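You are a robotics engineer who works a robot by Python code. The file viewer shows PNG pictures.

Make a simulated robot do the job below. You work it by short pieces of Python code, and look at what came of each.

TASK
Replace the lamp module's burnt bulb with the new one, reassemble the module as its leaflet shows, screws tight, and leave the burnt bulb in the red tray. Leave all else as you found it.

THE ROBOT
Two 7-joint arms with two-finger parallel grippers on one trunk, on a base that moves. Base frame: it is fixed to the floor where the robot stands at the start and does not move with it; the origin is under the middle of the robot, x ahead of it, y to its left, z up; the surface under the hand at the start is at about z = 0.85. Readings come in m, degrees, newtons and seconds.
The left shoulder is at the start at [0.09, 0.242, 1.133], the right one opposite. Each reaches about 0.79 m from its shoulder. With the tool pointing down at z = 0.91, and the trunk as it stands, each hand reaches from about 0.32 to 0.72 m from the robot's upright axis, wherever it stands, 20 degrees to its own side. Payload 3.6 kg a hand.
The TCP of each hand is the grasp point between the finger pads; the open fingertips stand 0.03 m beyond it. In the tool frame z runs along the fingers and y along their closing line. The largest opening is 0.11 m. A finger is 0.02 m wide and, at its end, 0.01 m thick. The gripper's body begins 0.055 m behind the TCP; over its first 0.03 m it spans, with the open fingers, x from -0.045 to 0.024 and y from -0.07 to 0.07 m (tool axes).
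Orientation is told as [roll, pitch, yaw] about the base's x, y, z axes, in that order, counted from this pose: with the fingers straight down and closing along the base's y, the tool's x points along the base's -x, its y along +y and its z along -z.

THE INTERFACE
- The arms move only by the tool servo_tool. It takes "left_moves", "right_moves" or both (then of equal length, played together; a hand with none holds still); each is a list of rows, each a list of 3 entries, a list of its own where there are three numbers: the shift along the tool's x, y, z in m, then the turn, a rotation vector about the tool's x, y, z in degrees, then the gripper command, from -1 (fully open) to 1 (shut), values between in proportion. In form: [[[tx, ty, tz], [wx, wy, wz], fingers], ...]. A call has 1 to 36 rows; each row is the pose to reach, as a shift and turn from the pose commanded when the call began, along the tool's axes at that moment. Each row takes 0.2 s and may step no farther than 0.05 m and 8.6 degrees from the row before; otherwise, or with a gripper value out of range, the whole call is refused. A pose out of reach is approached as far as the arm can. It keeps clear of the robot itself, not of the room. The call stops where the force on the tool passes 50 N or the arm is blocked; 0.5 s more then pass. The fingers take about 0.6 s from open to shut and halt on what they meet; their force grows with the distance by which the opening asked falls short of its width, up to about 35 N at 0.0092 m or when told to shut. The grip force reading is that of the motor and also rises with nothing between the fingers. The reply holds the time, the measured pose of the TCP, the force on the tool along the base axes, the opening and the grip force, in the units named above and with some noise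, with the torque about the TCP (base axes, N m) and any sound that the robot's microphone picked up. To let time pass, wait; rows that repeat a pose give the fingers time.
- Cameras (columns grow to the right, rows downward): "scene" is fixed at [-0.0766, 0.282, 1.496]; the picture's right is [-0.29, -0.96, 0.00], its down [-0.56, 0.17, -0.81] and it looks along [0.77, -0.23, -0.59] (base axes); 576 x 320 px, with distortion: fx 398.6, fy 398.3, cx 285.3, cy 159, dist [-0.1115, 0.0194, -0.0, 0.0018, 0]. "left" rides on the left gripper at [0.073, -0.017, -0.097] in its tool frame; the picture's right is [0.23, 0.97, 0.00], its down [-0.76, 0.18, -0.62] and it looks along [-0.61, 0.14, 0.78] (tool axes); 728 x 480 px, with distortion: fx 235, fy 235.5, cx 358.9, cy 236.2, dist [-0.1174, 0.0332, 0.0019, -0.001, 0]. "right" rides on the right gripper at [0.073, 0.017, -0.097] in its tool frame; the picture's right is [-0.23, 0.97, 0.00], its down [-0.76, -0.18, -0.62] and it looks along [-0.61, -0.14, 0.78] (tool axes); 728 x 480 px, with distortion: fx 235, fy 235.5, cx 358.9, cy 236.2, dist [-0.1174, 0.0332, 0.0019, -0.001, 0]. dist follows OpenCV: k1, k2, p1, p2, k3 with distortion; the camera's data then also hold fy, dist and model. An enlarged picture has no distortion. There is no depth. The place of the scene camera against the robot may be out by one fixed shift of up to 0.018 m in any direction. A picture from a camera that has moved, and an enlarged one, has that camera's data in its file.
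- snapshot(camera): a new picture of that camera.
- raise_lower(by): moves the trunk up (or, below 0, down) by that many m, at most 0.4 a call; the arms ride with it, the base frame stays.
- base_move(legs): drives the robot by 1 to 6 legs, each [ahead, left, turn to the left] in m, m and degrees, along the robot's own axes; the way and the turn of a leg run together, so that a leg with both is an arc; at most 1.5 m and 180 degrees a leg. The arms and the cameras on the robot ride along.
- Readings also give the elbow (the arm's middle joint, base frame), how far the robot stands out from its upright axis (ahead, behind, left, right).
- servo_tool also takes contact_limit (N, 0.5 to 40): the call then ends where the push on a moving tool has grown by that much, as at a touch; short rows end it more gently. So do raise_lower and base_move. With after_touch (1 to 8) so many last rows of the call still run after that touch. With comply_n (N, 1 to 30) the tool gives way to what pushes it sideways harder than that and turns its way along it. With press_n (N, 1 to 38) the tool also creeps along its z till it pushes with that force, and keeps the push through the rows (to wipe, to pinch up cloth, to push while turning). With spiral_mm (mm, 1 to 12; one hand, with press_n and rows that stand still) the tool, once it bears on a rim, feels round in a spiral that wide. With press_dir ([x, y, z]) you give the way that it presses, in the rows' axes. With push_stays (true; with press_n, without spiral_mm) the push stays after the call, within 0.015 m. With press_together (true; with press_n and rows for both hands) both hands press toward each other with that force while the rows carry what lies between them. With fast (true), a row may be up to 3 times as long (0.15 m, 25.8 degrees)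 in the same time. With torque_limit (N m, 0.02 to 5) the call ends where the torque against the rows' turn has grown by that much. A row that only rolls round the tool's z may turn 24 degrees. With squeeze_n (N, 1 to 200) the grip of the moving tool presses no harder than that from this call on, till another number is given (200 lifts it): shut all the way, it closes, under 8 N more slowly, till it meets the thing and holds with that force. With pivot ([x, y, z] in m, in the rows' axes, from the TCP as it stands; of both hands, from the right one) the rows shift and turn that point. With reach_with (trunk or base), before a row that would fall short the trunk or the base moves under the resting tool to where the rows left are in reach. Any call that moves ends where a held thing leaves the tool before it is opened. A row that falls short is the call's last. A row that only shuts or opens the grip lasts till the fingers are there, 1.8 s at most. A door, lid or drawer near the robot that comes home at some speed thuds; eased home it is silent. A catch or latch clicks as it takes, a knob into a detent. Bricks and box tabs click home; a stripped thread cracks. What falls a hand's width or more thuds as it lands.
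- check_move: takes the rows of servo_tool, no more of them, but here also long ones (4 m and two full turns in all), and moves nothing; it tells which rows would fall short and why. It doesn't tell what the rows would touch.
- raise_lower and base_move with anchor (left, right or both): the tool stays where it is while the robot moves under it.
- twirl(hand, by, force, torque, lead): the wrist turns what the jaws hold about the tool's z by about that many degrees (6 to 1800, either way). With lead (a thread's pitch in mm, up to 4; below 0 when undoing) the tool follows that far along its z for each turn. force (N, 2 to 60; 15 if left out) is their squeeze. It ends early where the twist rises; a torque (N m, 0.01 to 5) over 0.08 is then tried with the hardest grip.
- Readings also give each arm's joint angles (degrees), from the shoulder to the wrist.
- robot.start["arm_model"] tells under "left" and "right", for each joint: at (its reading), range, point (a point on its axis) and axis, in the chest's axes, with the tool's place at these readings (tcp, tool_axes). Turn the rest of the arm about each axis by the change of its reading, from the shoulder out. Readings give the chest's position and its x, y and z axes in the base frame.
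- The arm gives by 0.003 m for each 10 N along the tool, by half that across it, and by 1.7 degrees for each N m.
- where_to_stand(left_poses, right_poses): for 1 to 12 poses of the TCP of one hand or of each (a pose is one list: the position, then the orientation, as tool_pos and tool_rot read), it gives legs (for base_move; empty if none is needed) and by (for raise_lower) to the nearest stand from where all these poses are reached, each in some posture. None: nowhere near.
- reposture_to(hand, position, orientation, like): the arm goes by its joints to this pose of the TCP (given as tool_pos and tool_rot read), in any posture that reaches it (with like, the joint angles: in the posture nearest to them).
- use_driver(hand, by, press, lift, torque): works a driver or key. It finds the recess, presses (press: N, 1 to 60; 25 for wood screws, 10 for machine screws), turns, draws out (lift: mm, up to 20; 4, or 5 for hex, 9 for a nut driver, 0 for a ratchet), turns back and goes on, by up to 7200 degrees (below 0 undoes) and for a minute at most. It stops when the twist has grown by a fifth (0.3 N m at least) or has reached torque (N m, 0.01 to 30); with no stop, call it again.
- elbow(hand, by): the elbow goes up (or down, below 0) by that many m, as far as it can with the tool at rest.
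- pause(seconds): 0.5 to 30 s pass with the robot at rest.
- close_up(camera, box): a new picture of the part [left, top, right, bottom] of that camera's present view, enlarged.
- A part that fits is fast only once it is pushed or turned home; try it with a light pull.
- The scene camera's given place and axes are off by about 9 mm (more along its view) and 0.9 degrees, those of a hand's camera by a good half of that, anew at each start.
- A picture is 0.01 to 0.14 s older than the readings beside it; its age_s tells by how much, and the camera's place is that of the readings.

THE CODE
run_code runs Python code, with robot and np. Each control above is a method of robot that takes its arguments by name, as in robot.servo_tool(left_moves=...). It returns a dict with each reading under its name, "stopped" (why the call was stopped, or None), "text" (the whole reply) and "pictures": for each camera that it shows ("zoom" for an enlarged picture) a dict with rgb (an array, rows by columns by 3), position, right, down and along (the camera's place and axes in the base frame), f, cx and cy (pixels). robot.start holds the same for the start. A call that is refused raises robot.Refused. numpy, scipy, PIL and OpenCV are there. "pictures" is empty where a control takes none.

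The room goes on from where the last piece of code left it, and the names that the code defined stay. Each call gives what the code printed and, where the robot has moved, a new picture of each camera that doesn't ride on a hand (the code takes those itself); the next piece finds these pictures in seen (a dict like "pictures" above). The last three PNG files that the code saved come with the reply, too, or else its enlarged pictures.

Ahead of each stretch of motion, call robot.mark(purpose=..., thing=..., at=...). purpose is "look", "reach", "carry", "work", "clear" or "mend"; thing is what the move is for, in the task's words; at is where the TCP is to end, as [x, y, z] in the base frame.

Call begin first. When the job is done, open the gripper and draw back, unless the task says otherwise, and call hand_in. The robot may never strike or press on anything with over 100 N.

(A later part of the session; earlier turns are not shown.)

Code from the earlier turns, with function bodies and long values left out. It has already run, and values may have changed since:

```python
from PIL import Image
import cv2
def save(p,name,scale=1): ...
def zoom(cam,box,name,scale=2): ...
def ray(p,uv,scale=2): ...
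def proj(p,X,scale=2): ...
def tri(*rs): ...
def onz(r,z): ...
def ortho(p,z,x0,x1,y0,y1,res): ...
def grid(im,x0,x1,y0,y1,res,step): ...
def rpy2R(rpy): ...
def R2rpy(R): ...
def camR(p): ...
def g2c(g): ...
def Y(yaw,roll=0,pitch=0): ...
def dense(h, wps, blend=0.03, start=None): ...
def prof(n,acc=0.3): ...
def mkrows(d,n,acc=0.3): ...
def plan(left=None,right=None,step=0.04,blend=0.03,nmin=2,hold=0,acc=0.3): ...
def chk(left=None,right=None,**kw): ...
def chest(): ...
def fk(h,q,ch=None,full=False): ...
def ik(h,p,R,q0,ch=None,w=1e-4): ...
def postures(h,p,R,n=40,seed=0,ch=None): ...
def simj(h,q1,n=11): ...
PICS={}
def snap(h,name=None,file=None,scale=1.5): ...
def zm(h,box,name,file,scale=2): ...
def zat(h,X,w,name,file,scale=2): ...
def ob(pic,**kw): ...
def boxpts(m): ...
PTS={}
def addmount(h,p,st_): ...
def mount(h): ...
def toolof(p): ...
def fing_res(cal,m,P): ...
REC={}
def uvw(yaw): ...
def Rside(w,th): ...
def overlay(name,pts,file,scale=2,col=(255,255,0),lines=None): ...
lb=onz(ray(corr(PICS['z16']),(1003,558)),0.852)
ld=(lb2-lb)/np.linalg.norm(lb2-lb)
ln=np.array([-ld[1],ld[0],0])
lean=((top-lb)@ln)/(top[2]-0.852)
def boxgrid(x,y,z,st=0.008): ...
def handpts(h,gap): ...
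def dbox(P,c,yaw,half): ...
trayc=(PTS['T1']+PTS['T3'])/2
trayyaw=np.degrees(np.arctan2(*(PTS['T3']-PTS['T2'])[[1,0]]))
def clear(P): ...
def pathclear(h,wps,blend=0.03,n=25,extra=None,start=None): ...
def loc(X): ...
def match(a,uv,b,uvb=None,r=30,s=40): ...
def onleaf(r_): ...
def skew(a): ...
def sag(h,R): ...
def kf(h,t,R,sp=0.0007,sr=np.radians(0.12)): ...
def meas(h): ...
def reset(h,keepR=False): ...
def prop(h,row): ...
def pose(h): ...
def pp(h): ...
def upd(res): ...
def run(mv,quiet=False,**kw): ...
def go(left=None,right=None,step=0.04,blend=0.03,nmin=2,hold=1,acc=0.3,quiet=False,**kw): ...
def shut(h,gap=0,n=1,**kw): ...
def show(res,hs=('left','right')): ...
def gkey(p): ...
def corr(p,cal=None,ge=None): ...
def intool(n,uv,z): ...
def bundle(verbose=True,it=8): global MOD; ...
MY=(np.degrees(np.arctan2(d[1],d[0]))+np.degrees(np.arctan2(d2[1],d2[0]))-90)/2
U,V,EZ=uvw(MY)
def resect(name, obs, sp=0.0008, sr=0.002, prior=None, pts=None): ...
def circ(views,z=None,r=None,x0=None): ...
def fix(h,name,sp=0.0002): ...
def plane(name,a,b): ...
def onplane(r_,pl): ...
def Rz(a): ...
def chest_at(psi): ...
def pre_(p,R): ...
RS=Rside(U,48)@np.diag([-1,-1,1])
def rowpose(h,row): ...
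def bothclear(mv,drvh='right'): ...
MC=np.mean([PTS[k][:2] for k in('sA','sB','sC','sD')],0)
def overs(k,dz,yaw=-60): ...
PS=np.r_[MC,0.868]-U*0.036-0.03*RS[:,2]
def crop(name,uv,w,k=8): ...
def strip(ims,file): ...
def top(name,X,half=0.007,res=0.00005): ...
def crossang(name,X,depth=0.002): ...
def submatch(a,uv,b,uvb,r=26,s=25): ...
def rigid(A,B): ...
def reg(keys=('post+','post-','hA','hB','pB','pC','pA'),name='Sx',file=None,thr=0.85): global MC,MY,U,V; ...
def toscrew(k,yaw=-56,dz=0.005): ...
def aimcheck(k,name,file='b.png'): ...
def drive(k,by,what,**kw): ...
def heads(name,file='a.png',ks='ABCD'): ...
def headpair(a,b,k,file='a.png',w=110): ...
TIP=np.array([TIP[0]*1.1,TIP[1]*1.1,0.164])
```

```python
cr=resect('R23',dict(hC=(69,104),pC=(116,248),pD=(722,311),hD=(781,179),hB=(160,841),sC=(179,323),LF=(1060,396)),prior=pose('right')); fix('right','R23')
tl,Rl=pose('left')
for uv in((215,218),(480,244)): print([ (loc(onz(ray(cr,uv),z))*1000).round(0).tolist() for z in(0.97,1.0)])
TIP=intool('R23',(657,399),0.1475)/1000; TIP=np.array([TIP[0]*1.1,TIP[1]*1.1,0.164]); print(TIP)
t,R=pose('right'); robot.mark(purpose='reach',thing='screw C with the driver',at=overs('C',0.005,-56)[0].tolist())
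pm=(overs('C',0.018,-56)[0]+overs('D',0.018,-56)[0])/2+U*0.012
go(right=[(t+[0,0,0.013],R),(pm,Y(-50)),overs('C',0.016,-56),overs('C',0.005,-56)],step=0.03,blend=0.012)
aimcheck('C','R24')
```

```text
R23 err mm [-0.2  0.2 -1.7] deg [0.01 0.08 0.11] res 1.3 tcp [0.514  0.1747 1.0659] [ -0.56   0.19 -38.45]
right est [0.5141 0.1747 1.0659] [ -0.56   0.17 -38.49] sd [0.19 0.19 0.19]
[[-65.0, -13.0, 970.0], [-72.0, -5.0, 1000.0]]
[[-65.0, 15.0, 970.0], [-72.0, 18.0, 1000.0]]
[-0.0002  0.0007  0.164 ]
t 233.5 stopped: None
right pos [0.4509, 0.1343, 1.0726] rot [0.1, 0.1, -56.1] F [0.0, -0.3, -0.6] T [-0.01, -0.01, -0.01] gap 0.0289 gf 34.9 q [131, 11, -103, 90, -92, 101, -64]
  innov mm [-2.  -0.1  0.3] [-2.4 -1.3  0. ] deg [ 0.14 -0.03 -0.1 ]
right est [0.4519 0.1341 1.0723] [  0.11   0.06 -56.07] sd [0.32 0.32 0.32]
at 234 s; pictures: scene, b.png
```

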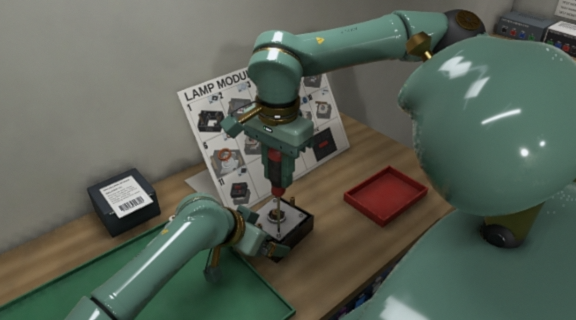

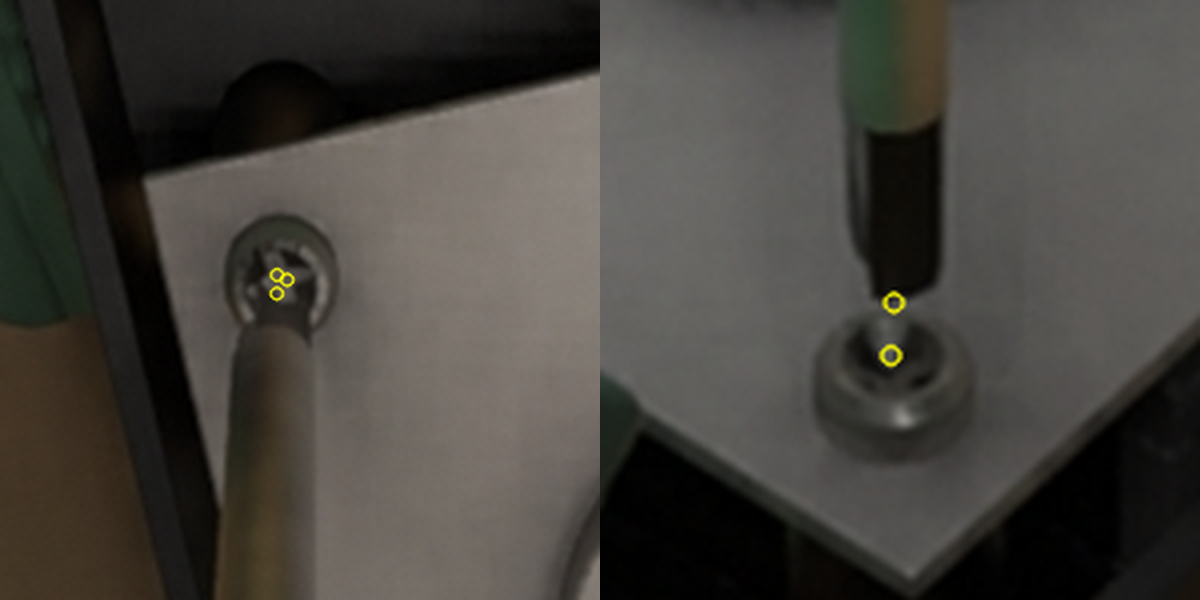

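```python
heads('H2',file='c.png',ks='C')
drive('C',-180,'fourth screw, loosened with the driver')
heads('H3'); headpair('H2C','H3C','C',w=150,file='b.png'); reg()
```

```text
t 261.1 stopped: None
left pos [0.472, 0.171, 0.8911] rot [0.0, -42.0, -57.0] F [1.4, -1.6, 1.5] T [0.25, -0.03, 0.01] gap 0.1037 gf 35.2 q [74, 37, -74, 109, 91, -63, 10]
right pos [0.4507, 0.1321, 1.0655] rot [0.7, -0.1, -33.8] F [-1.5, 1.2, -0.6] T [0.2, 0.04, 0.0] gap 0.0289 gf 34.9 q [130, 11, -103, 91, -93, 100, -85]
  | turned: -179.0
[748.3191 474.8655] [750.2035 475.8562] [0. 0.] 1352.0 1352.0
module shift mm [-0.44 -0.41] turn -0.11 ['post+', 'post-', 'hB', 'pB', 'pC'] res 0.18
at 261 s; pictures: scene, c.png, a.png, b.png
```

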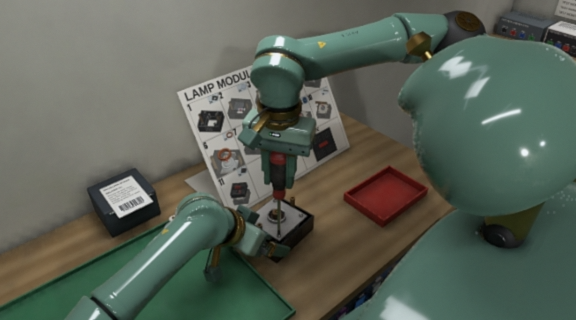

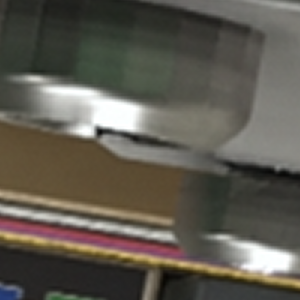

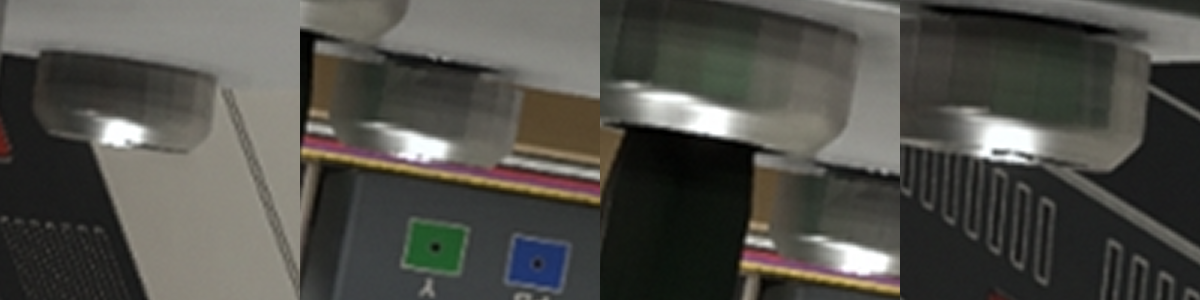

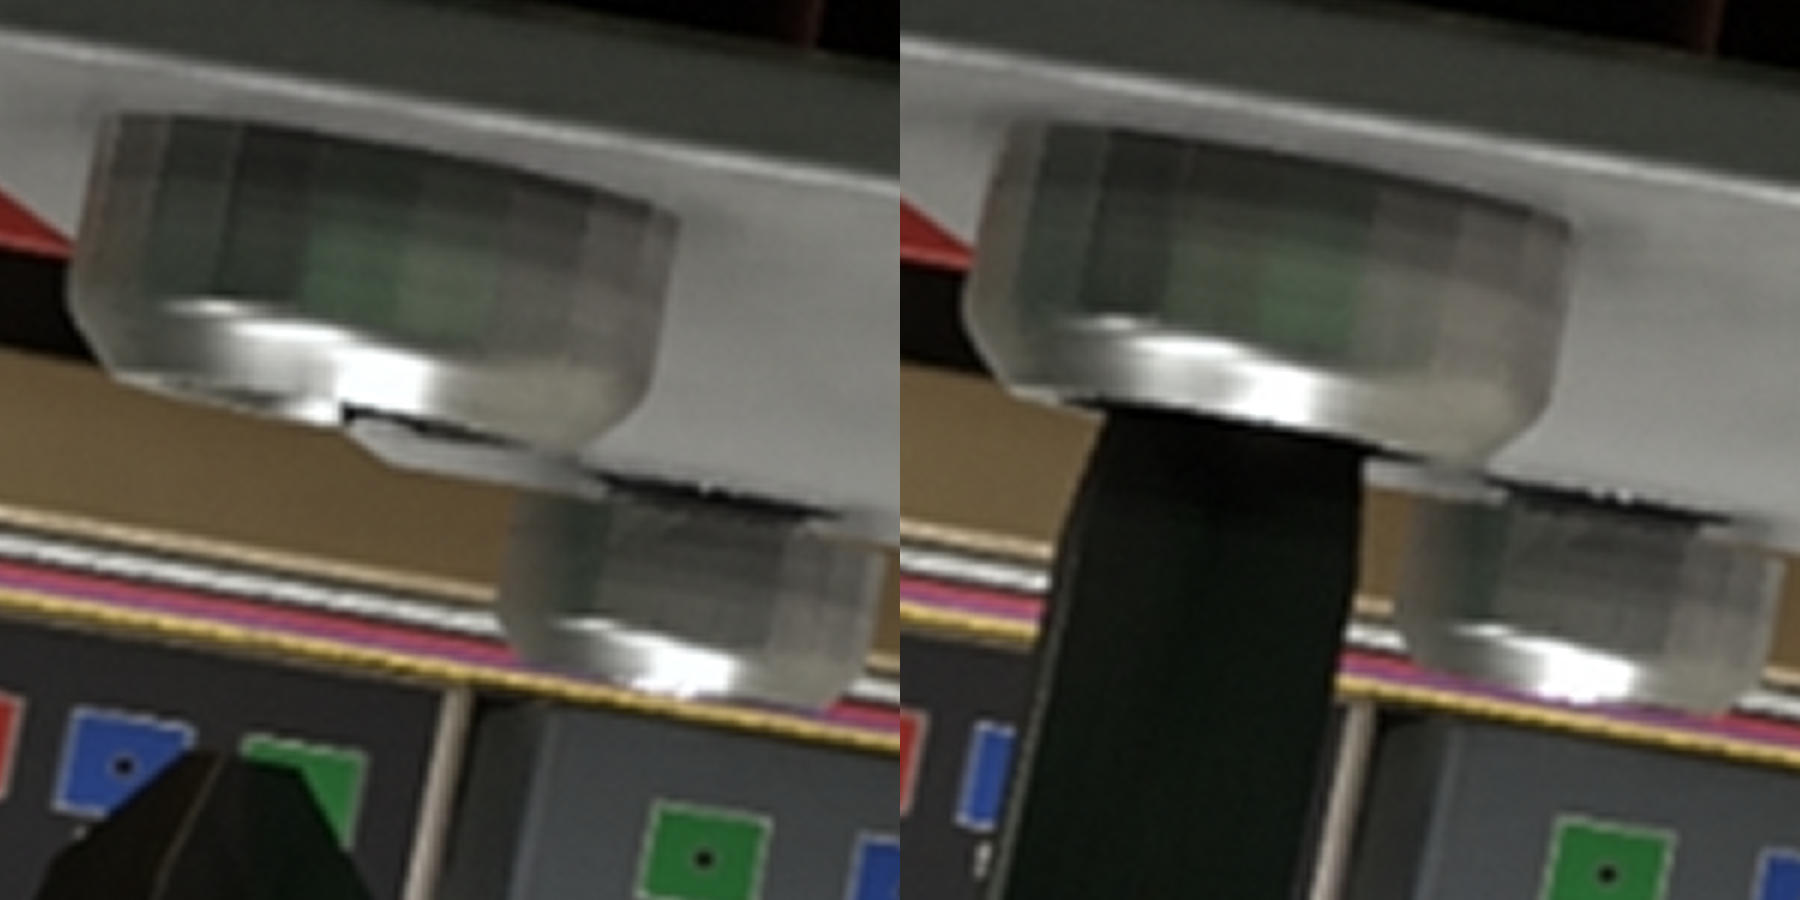

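```python
robot.mark(purpose='work',thing='fourth screw, loosened further',at=pose('right')[0].tolist())
rows=[[[0,0,0],[0,0,0],1]]*4+[[[0,0,0],[0,0,-a],1] for a in(5,15,28,42,55,65,70,70)]
res=run({'right_moves':rows},press_n=10,pivot=TIP.tolist()); show(res,['left'])
heads('H4',ks='C',file='c.png'); headpair('H3C','H4C','C',w=150,file='b.png')
```

```text
t 263.7 stopped: None
right pos [0.4512, 0.1332, 1.0631] rot [-0.3, -0.2, 35.9] F [-1.8, -0.3, 9.3] T [-0.1, 0.08, -0.01] gap 0.0289 gf 34.5 q [131, 11, -104, 90, -92, 99, -156]
right est [0.4509 0.1331 1.0612] [-0.28 -0.23 35.87] sd [0.49 0.49 0.49]
t 263.7 stopped: None
left pos [0.4717, 0.1712, 0.8911] rot [0.2, -42.0, -57.0] F [0.9, 0.3, 1.3] T [-0.06, -0.05, -0.12] gap 0.1037 gf 35.1 q [74, 37, -74, 109, 91, -63, 10]
[749.7666 475.8232] [745.7084 476.7757] [-15.4  30.8] 1352.0 1345.4
at 264 s; pictures: scene, c.png, b.png
```

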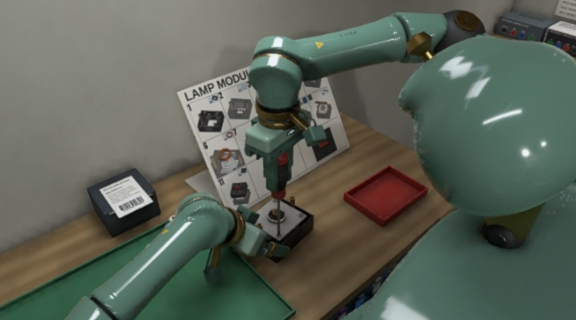

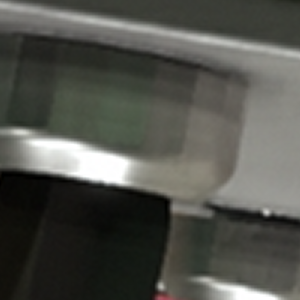

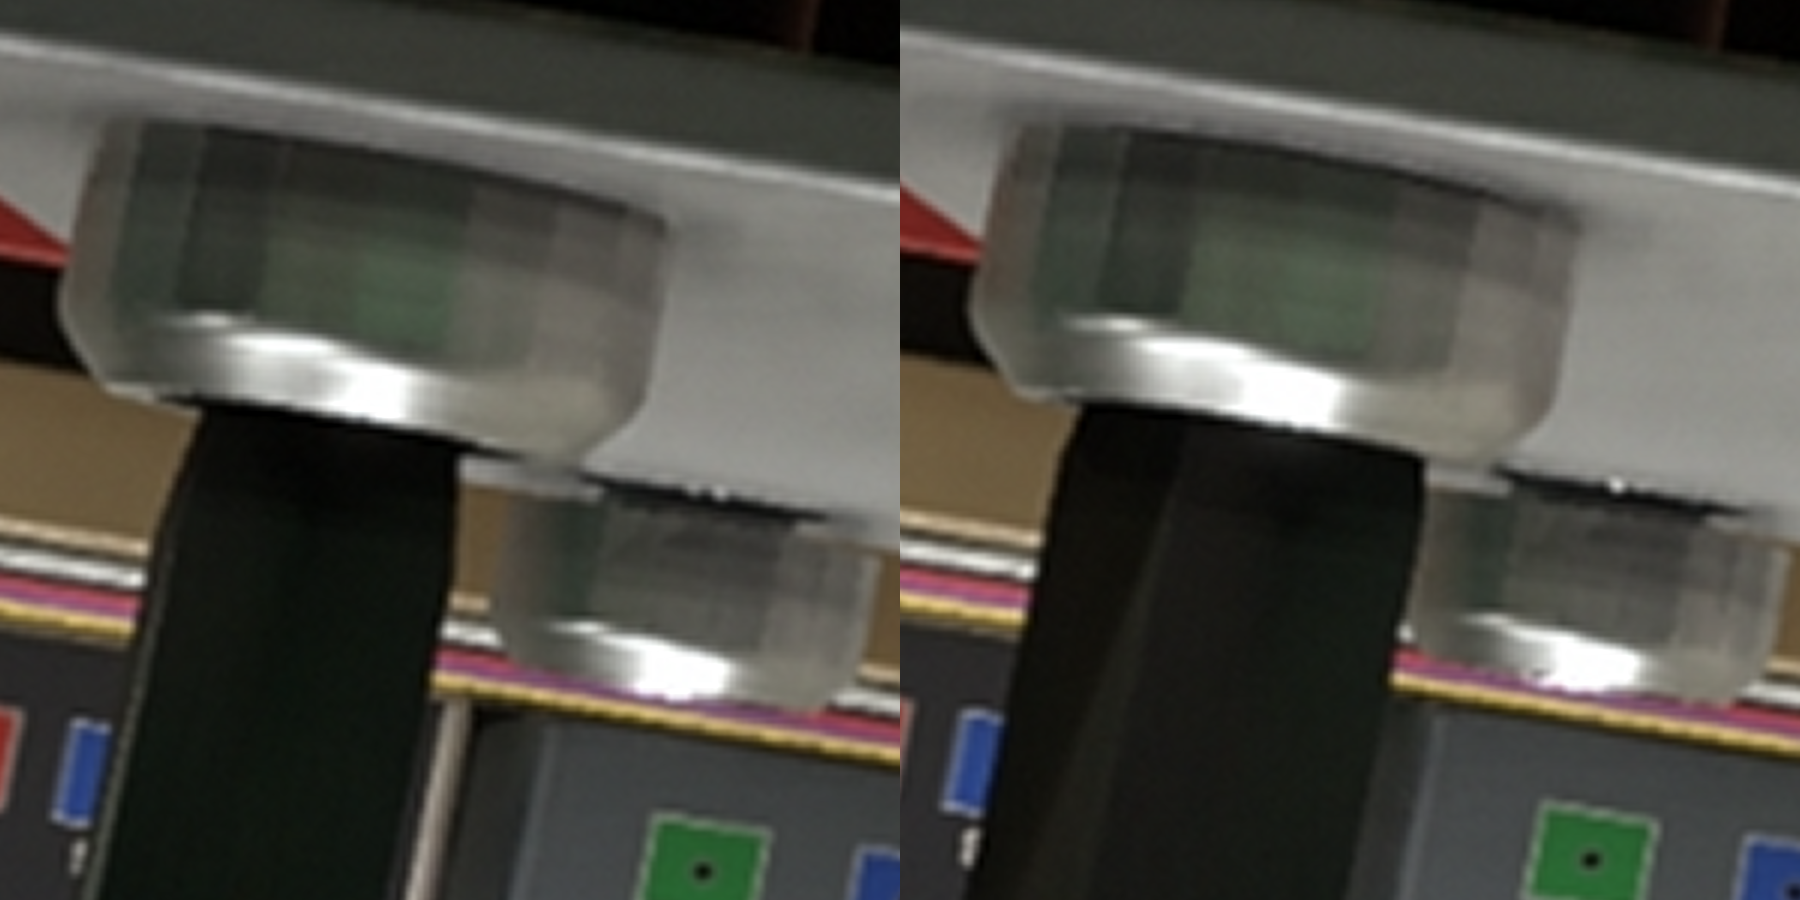

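```python
def rect(name,k,half=0.009,res=0.00002):
    # resample in the camera's own rays, so that zoom differences drop out
    p=PICS[name]; c=corr(PICS['H0'+k]); X=np.linalg.solve(camR(PICS['H0'+k]),PTS['s'+k]-c['position'])
    g=np.arange(-half,half,res); u=(X[0]+g[None,:]+0*g[:,None])/X[2]*p['f']+p['cx']; v=(X[1]+g[:,None]+0*g[None,:])/X[2]*p['f']+p['cy']
    return cv2.remap(np.asarray(p['rgb']).astype(np.uint8),u.astype(np.float32),v.astype(np.float32),cv2.INTER_CUBIC)
a=rect('H0A','A'); b=rect('H3A','A')
g1=cv2.cvtColor(a,cv2.COLOR_RGB2GRAY); g2=cv2.cvtColor(b,cv2.COLOR_RGB2GRAY)
Image.fromarray(np.stack([g1,g2,g2],-1)).save('a.png')
a=rect('H0C','C'); b=rect('H3C','C')
g1=cv2.cvtColor(a,cv2.COLOR_RGB2GRAY); g2=cv2.cvtColor(b,cv2.COLOR_RGB2GRAY)
Image.fromarray(np.stack([g1,g2,g2],-1)).save('b.png')
zm('right',[264,90,464,222],'R25','c.png')
```

```text
at 264 s; pictures: a.png, b.png, c.png
```

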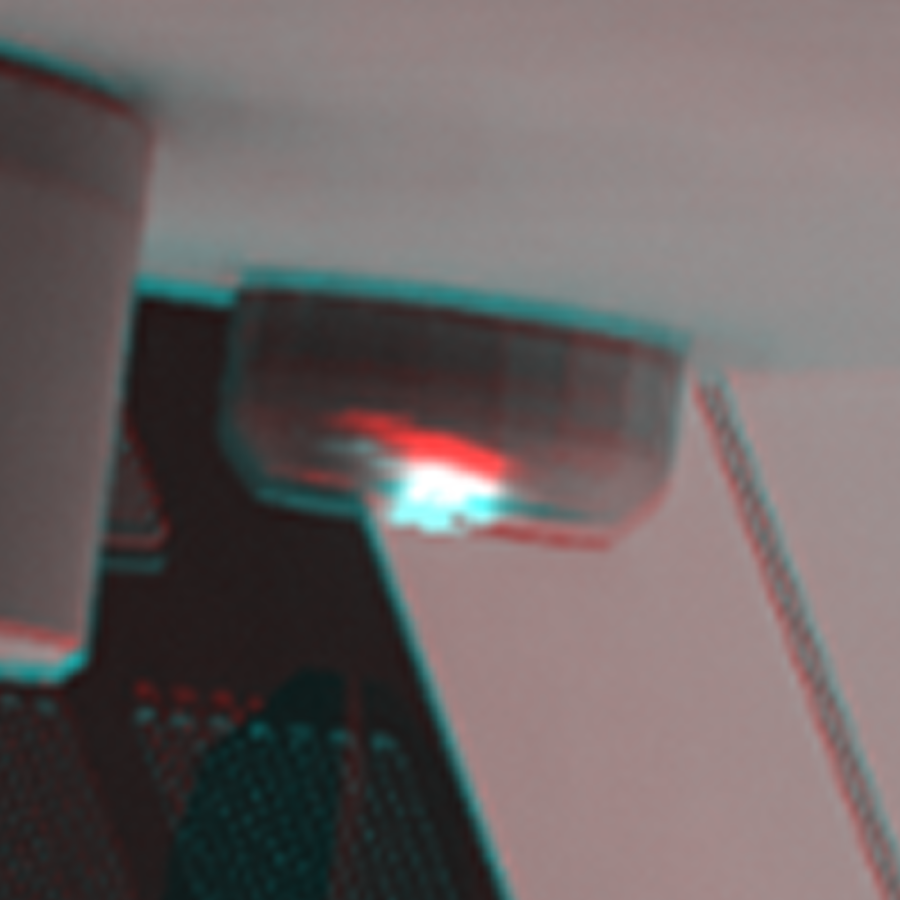

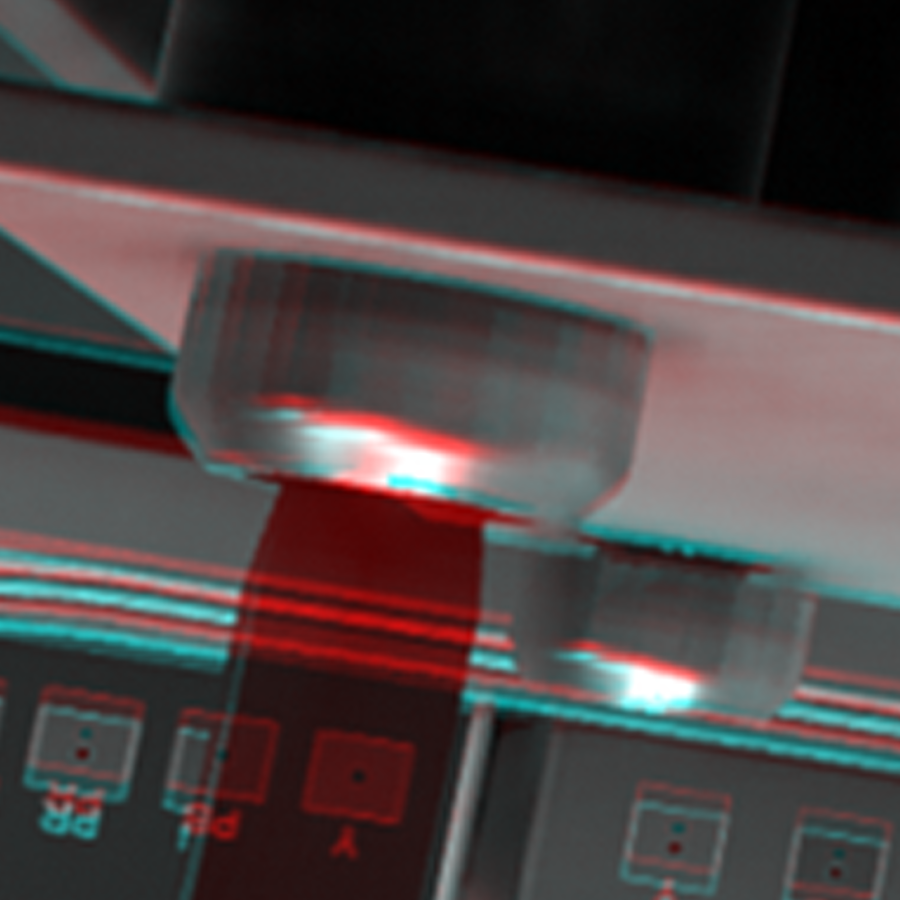

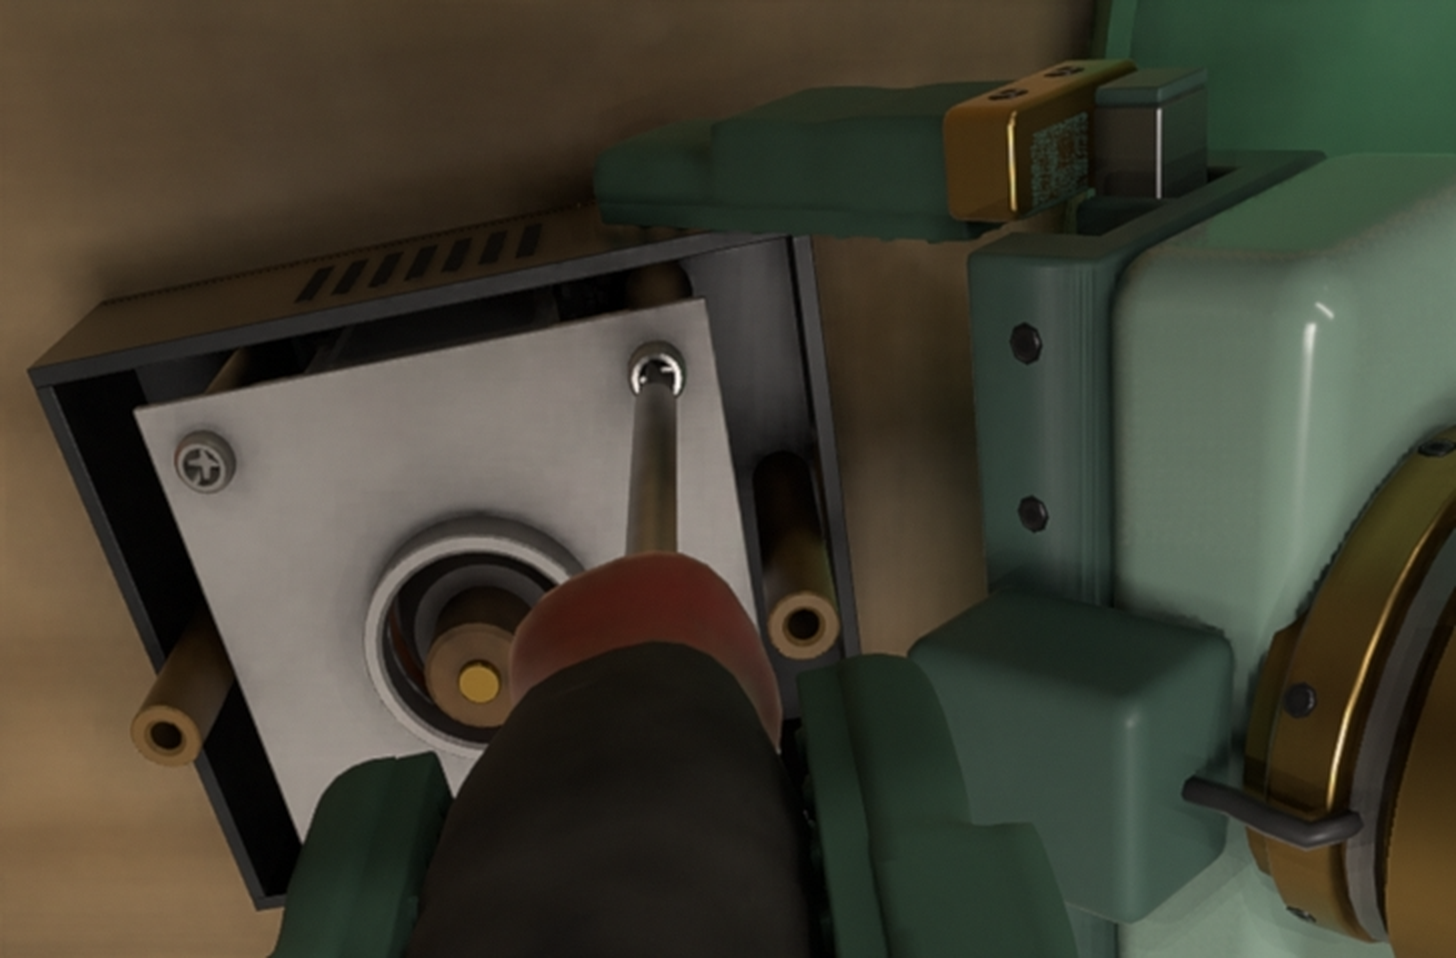

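```python
REC['steady']=pose('left')
tr,Rr=pose('right'); PARK=(np.array([0.44,-0.10,1.078]),Y(30))
robot.mark(purpose='clear',thing='screwdriver, lifted aside',at=PARK[0].tolist())
go(right=[(tr+[0,0,0.04],Rr),(PARK[0]+[0,0.05,0.02],Y(30)),PARK],step=0.04,blend=0.015,hold=0)
robot.mark(purpose='clear',thing='housing',at=(PS-0.06*RS[:,2]).tolist())
shut('left',0.11,quiet=True); reg()
tl,Rl=pose('left')
def fs(k,dz,yaw=None): return PTS['s'+k]*[1,1,0]+[0,0,0.9301+dz],Y(MY if yaw is None else yaw)
WL=[(tl-0.062*Rl[:,2],Rl,0.11),(fs('C',0.045)[0]-U*0.015,Y(MY),0.04),(*fs('C',0.009),0.02)]
pathclear('left',WL,blend=0.015); chk(left=WL)
```

```text
t 266.3 stopped: None
right pos [0.44, -0.1006, 1.0761] rot [-0.1, -0.4, 30.3] F [0.1, 0.2, -0.7] T [0.01, 0.0, -0.01] gap 0.0289 gf 35.4 q [143, 54, -110, 125, -97, 107, -161]
  innov mm [ 0.  -0.6 -1.9] [-0.2  0.3  0.6] deg [ 0.11 -0.4   0.3 ]
right est [ 0.44   -0.1002  1.0772] [-0.06 -0.22 30.2 ] sd [0.41 0.4  0.41]
module shift mm [-0.38 -0.41] turn -0.16 ['post+', 'post-', 'hA', 'hB', 'pB', 'pC', 'pA'] res 0.15
Traceback (most recent call last):
  File "code74", line 11, in <module>
    pathclear('left',WL,blend=0.015); chk(left=WL)
    ~~~~~~~~~^^^^^^^^^^^^^^^^^^^^^^^
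  File "code24", line 33, in pathclear
    for k,v in clear(p+P@R.T).items(): out[k]=min(out.get(k,(9,0)),(round(float(v),4),round(s_/Lt,2)))
               ~~~~~^^^^^^^^^
  File "code24", line 25, in clear
    s_=(P-lb)@ld; lf=(lean*(np.minimum(P[:,2],top[2])-0.852)-(P-lb)@ln)/np.hypot(1,lean)
                                              ~~~^^^
TypeError: 'function' object is not subscriptable
at 267 s; pictures: scene, 353_zoom.png
```

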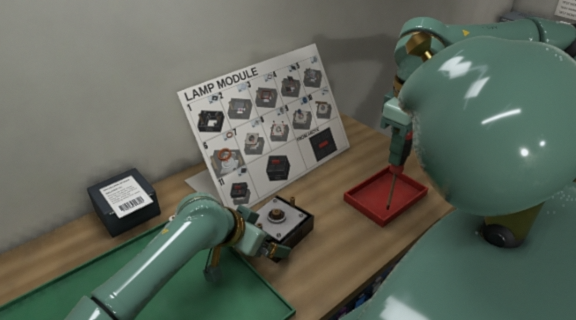

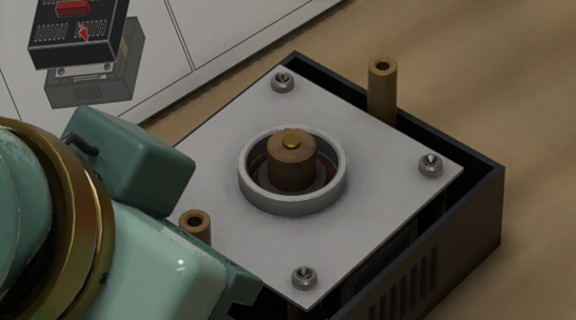

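```python
def dcyl(P,c,r_,z0,z1):
    q=np.stack([np.linalg.norm(P[:,:2]-c[:2],axis=1)-r_,np.abs(P[:,2]-(z0+z1)/2)-(z1-z0)/2],1); return np.linalg.norm(np.maximum(q,0),axis=1)+np.minimum(q.max(1),0)
def clear(P):
    s_=(P-lb)@ld; lf=(lean*(np.minimum(P[:,2],1.117)-0.852)-(P-lb)@ln)/np.hypot(1,lean)
    lf=np.where((s_>-0.01)&(P[:,2]<1.137),lf,1)
    m=min(dbox(P,np.r_[MC,0.8713],MY,[0.0615,0.0516,0.0202]).min(),dbox(P,np.r_[MC,0.89],MY,[0.045,0.045,0.0093]).min(),dcyl(P,MC,0.02,0.89,0.908).min(),dcyl(P,MC,0.009,0.89,0.919).min(),dcyl(P,PTS['post+'],0.006,0.86,0.92).min(),dcyl(P,PTS['post-'],0.006,0.86,0.92).min())
    return dict(table=P[:,2].min()-0.852,leaf=lf.min(),mod=m,tray=dbox(P,np.r_[trayc[:2],0.864],trayyaw,[0.087,0.061,0.013]).min())
WL=[(tl-0.075*Rl[:,2],Rl,0.11),(fs('C',0.045)[0]-U*0.015,Y(MY),0.04),(*fs('C',0.009),0.02)]
pathclear('left',WL,blend=0.015,n=50); pathclear('left',WL[1:],start=WL[0][:2],n=30); chk(left=WL)
```

```text
{'table': (0.0094, np.float64(0.0)), 'leaf': (0.0409, np.float64(0.0)), 'mod': (0.0032, np.float64(0.0)), 'tray': (0.1965, np.float64(1.0))}
{'table': (0.0571, np.float64(1.0)), 'leaf': (0.1184, np.float64(0.55)), 'mod': (0.0076, np.float64(0.97)), 'tray': (0.1965, np.float64(1.0))}
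13 every row is in reach
at 267 s; pictures: scene
```

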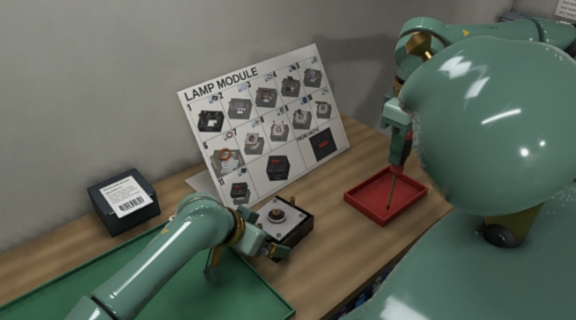

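```python
robot.mark(purpose='reach',thing='screw C, with the fingers',at=fs('C',0)[0].tolist())
go(left=WL,step=0.03,blend=0.015)
zat('left',PTS['sC'],300,'L22','a.png')
zat('right',np.r_[MC,0.90],180,'R26','b.png')
zat('scene',PTS['sC']+[0,0,0.01],96,'S24','c.png')
```

```text
t 271.2 stopped: None
left pos [0.4519, 0.1336, 0.94] rot [-0.1, -0.1, -57.1] F [1.5, -0.2, 0.4] T [0.05, 0.02, -0.02] gap 0.0203 gf 0.0 q [105, 12, -94, 94, 126, -104, 41]
  innov mm [-2.  -1.   0.8] [-0.   0.3  0.7] deg [-0.14  0.03 -0.07]
left est [0.453  0.1344 0.9395] [ -0.09  -0.05 -57.03] sd [0.35 0.35 0.35]
at 271 s; pictures: scene, a.png, b.png, c.png
```

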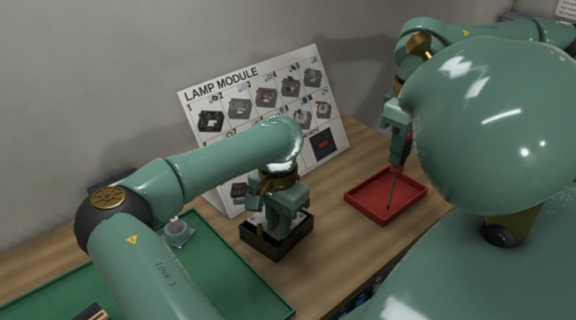

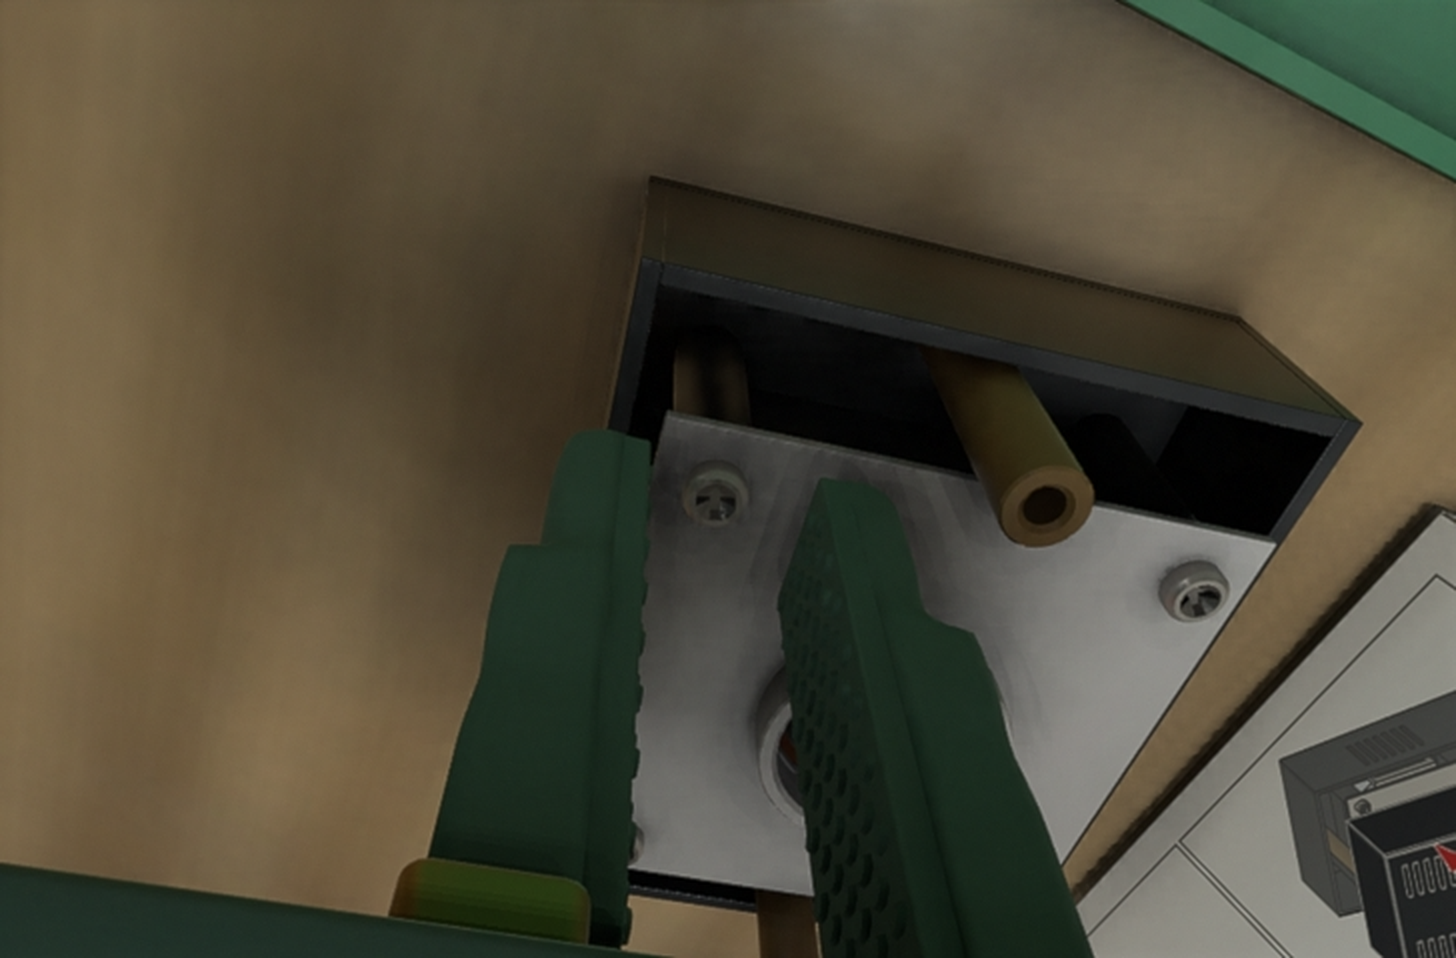

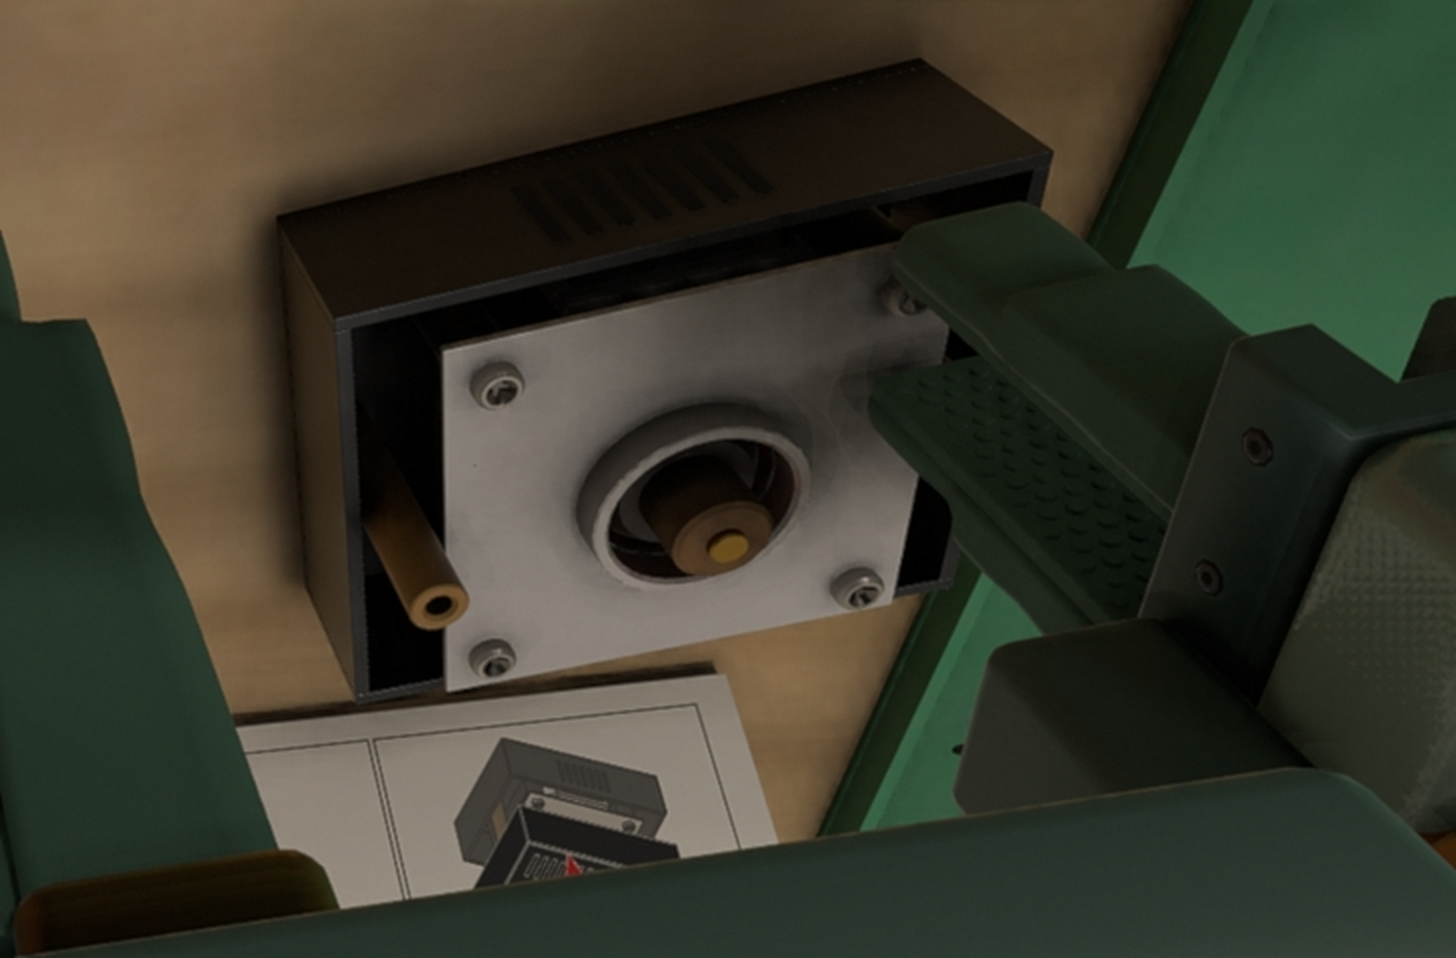

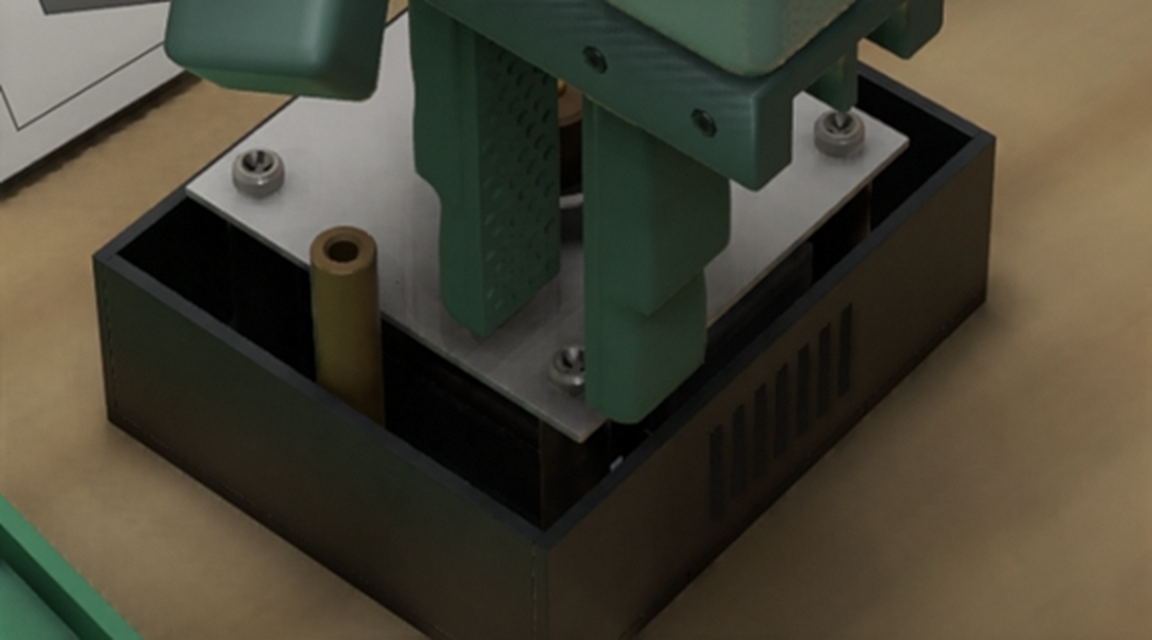

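```python
cl=resect('L22',dict(hC=(641,258),hD=(1362,423),pC=(666,411),pD=(1276,543),**{'post-':(1046,505)},LF=(1437,575)),prior=pose('left'),sp=0.0007)
cr=resect('R26',dict(hC=(1053,152),hB=(333,319),hA=(357,702),pB=(442,350),pA=(446,692),pD=(891,605),**{'post+':(439,606)},LF=(697,704)),prior=pose('right'),sp=0.0007)
print('screw',onz(ray(cl,(714,504)),0.9035),PTS['sC'])
t,R=cl['tt'],cl['tR']
print('finger corner pred',proj(corr(PICS['S24']),t+R@[0.0097,0.0111,0.0299]),'seen (484,338)',proj(cr,t+R@[-0.0097,0.0111,0.0299]),'seen (870,378)')
fix('left','L22')
go(left=[(*fs('C',0.0),0.016)],step=0.004,contact_limit=4)
zat('left',PTS['sC'],200,'L23','a.png')
zat('scene',PTS['sC']+[0,0,0.01],96,'S25','c.png')
```

```text
L22 err mm [ 0.7 -0.  -0.4] deg [-0.01  0.01 -0.01] res 1.1 tcp [0.4539 0.1345 0.9398] [ -0.16  -0.04 -56.97]
R26 err mm [ 0.3  0.4 -0.3] deg [-0.04 -0.1  -0.02] res 1.5 tcp [ 0.4403 -0.0995  1.077 ] [-0.16 -0.21 30.23]
screw [0.454  0.1339 0.9035] [0.4537 0.1346 0.9033]
finger corner pred [[483.577  334.6805]] seen (484,338) [[870.1098 380.2953]] seen (870,378)
left est [0.4536 0.1345 0.9396] [ -0.11  -0.05 -57.01] sd [0.19 0.19 0.19]
t 272.9 stopped: None
left pos [0.4535, 0.1355, 0.9304] rot [0.0, 0.3, -57.0] F [0.6, 0.8, 0.7] T [0.0, -0.02, -0.03] gap 0.0163 gf 0.0 q [104, 12, -95, 94, 124, -104, 40]
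  innov mm [-0.2  0.9  0.3] [-1.7 -1.1  0.3] deg [0.25 0.16 0.03]
left est [0.4536 0.1346 0.9301] [  0.     0.1  -57.02] sd [0.19 0.19 0.19]
at 273 s; pictures: scene, a.png, c.png
```

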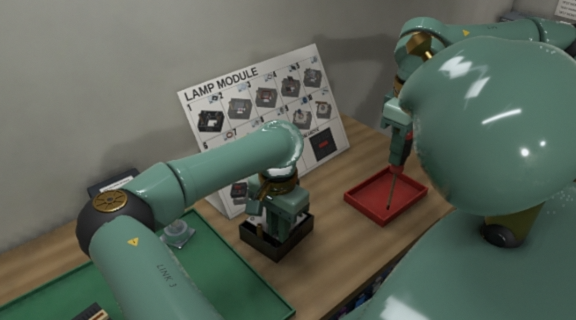

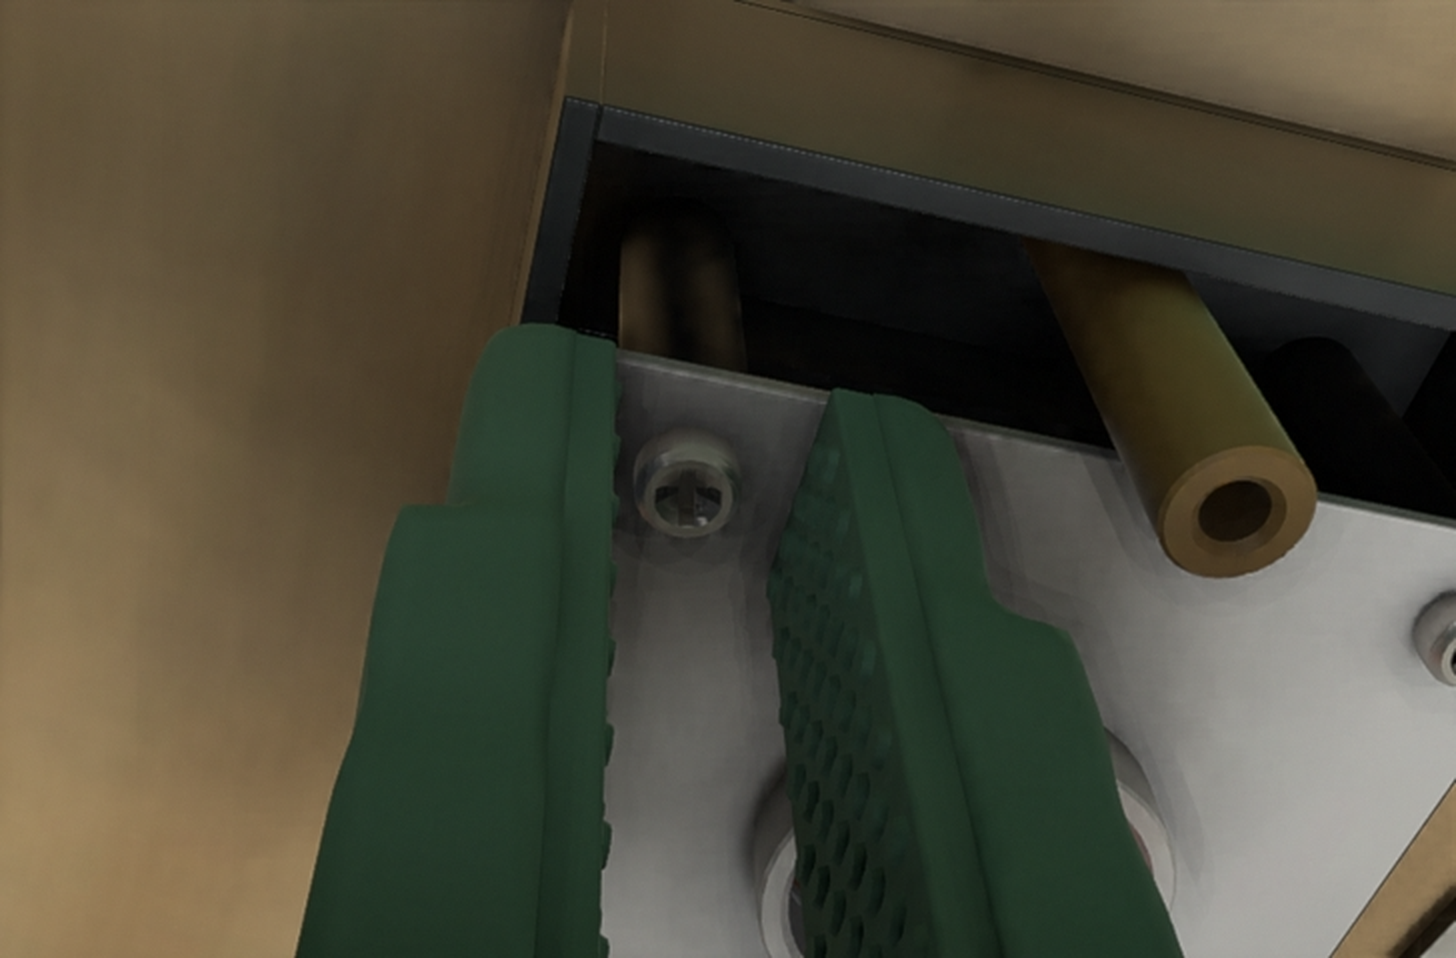

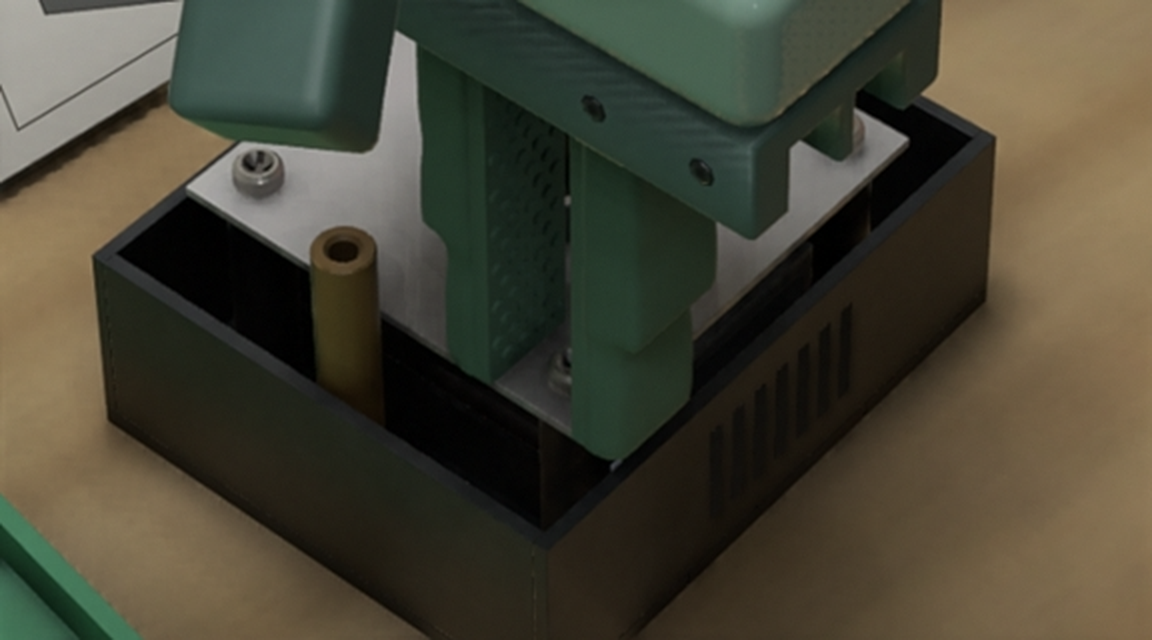

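```python
print(intool('L23',(688,499),0.0266),intool('L23',(700,373),0.0309),intool('L23',(1235,512),0.0103))
print(intool('L23',(615,343),0.0299),intool('L23',(834,389),0.0299),intool('L23',(769,575),0.0299))
cl=resect('L23',dict(hC=(565,97),**{'post-':(1235,512)}),prior=pose('left'),sp=0.0005)
print(cl['tR'].T@(PTS['sC']-cl['tt'])*1000)
```

```text
[-1.1563 -0.4526 26.6   ] [ 8.1008 -1.6465 30.9   ] [16.2577 35.0057 10.3   ]
[ 9.6593 -9.0318 29.9   ] [ 9.6265  9.1257 29.9   ] [-9.1346  8.9266 29.9   ]
L23 err mm [ 1.9  1.7 -0.2] deg [-0.14 -0.08 -0.01] res 0.5 tcp [0.4539 0.1353 0.9302] [  0.01   0.1  -57.01]
[-0.4577 -0.5031 26.963 ]
at 273 s; pictures: none, as the robot has not moved
```

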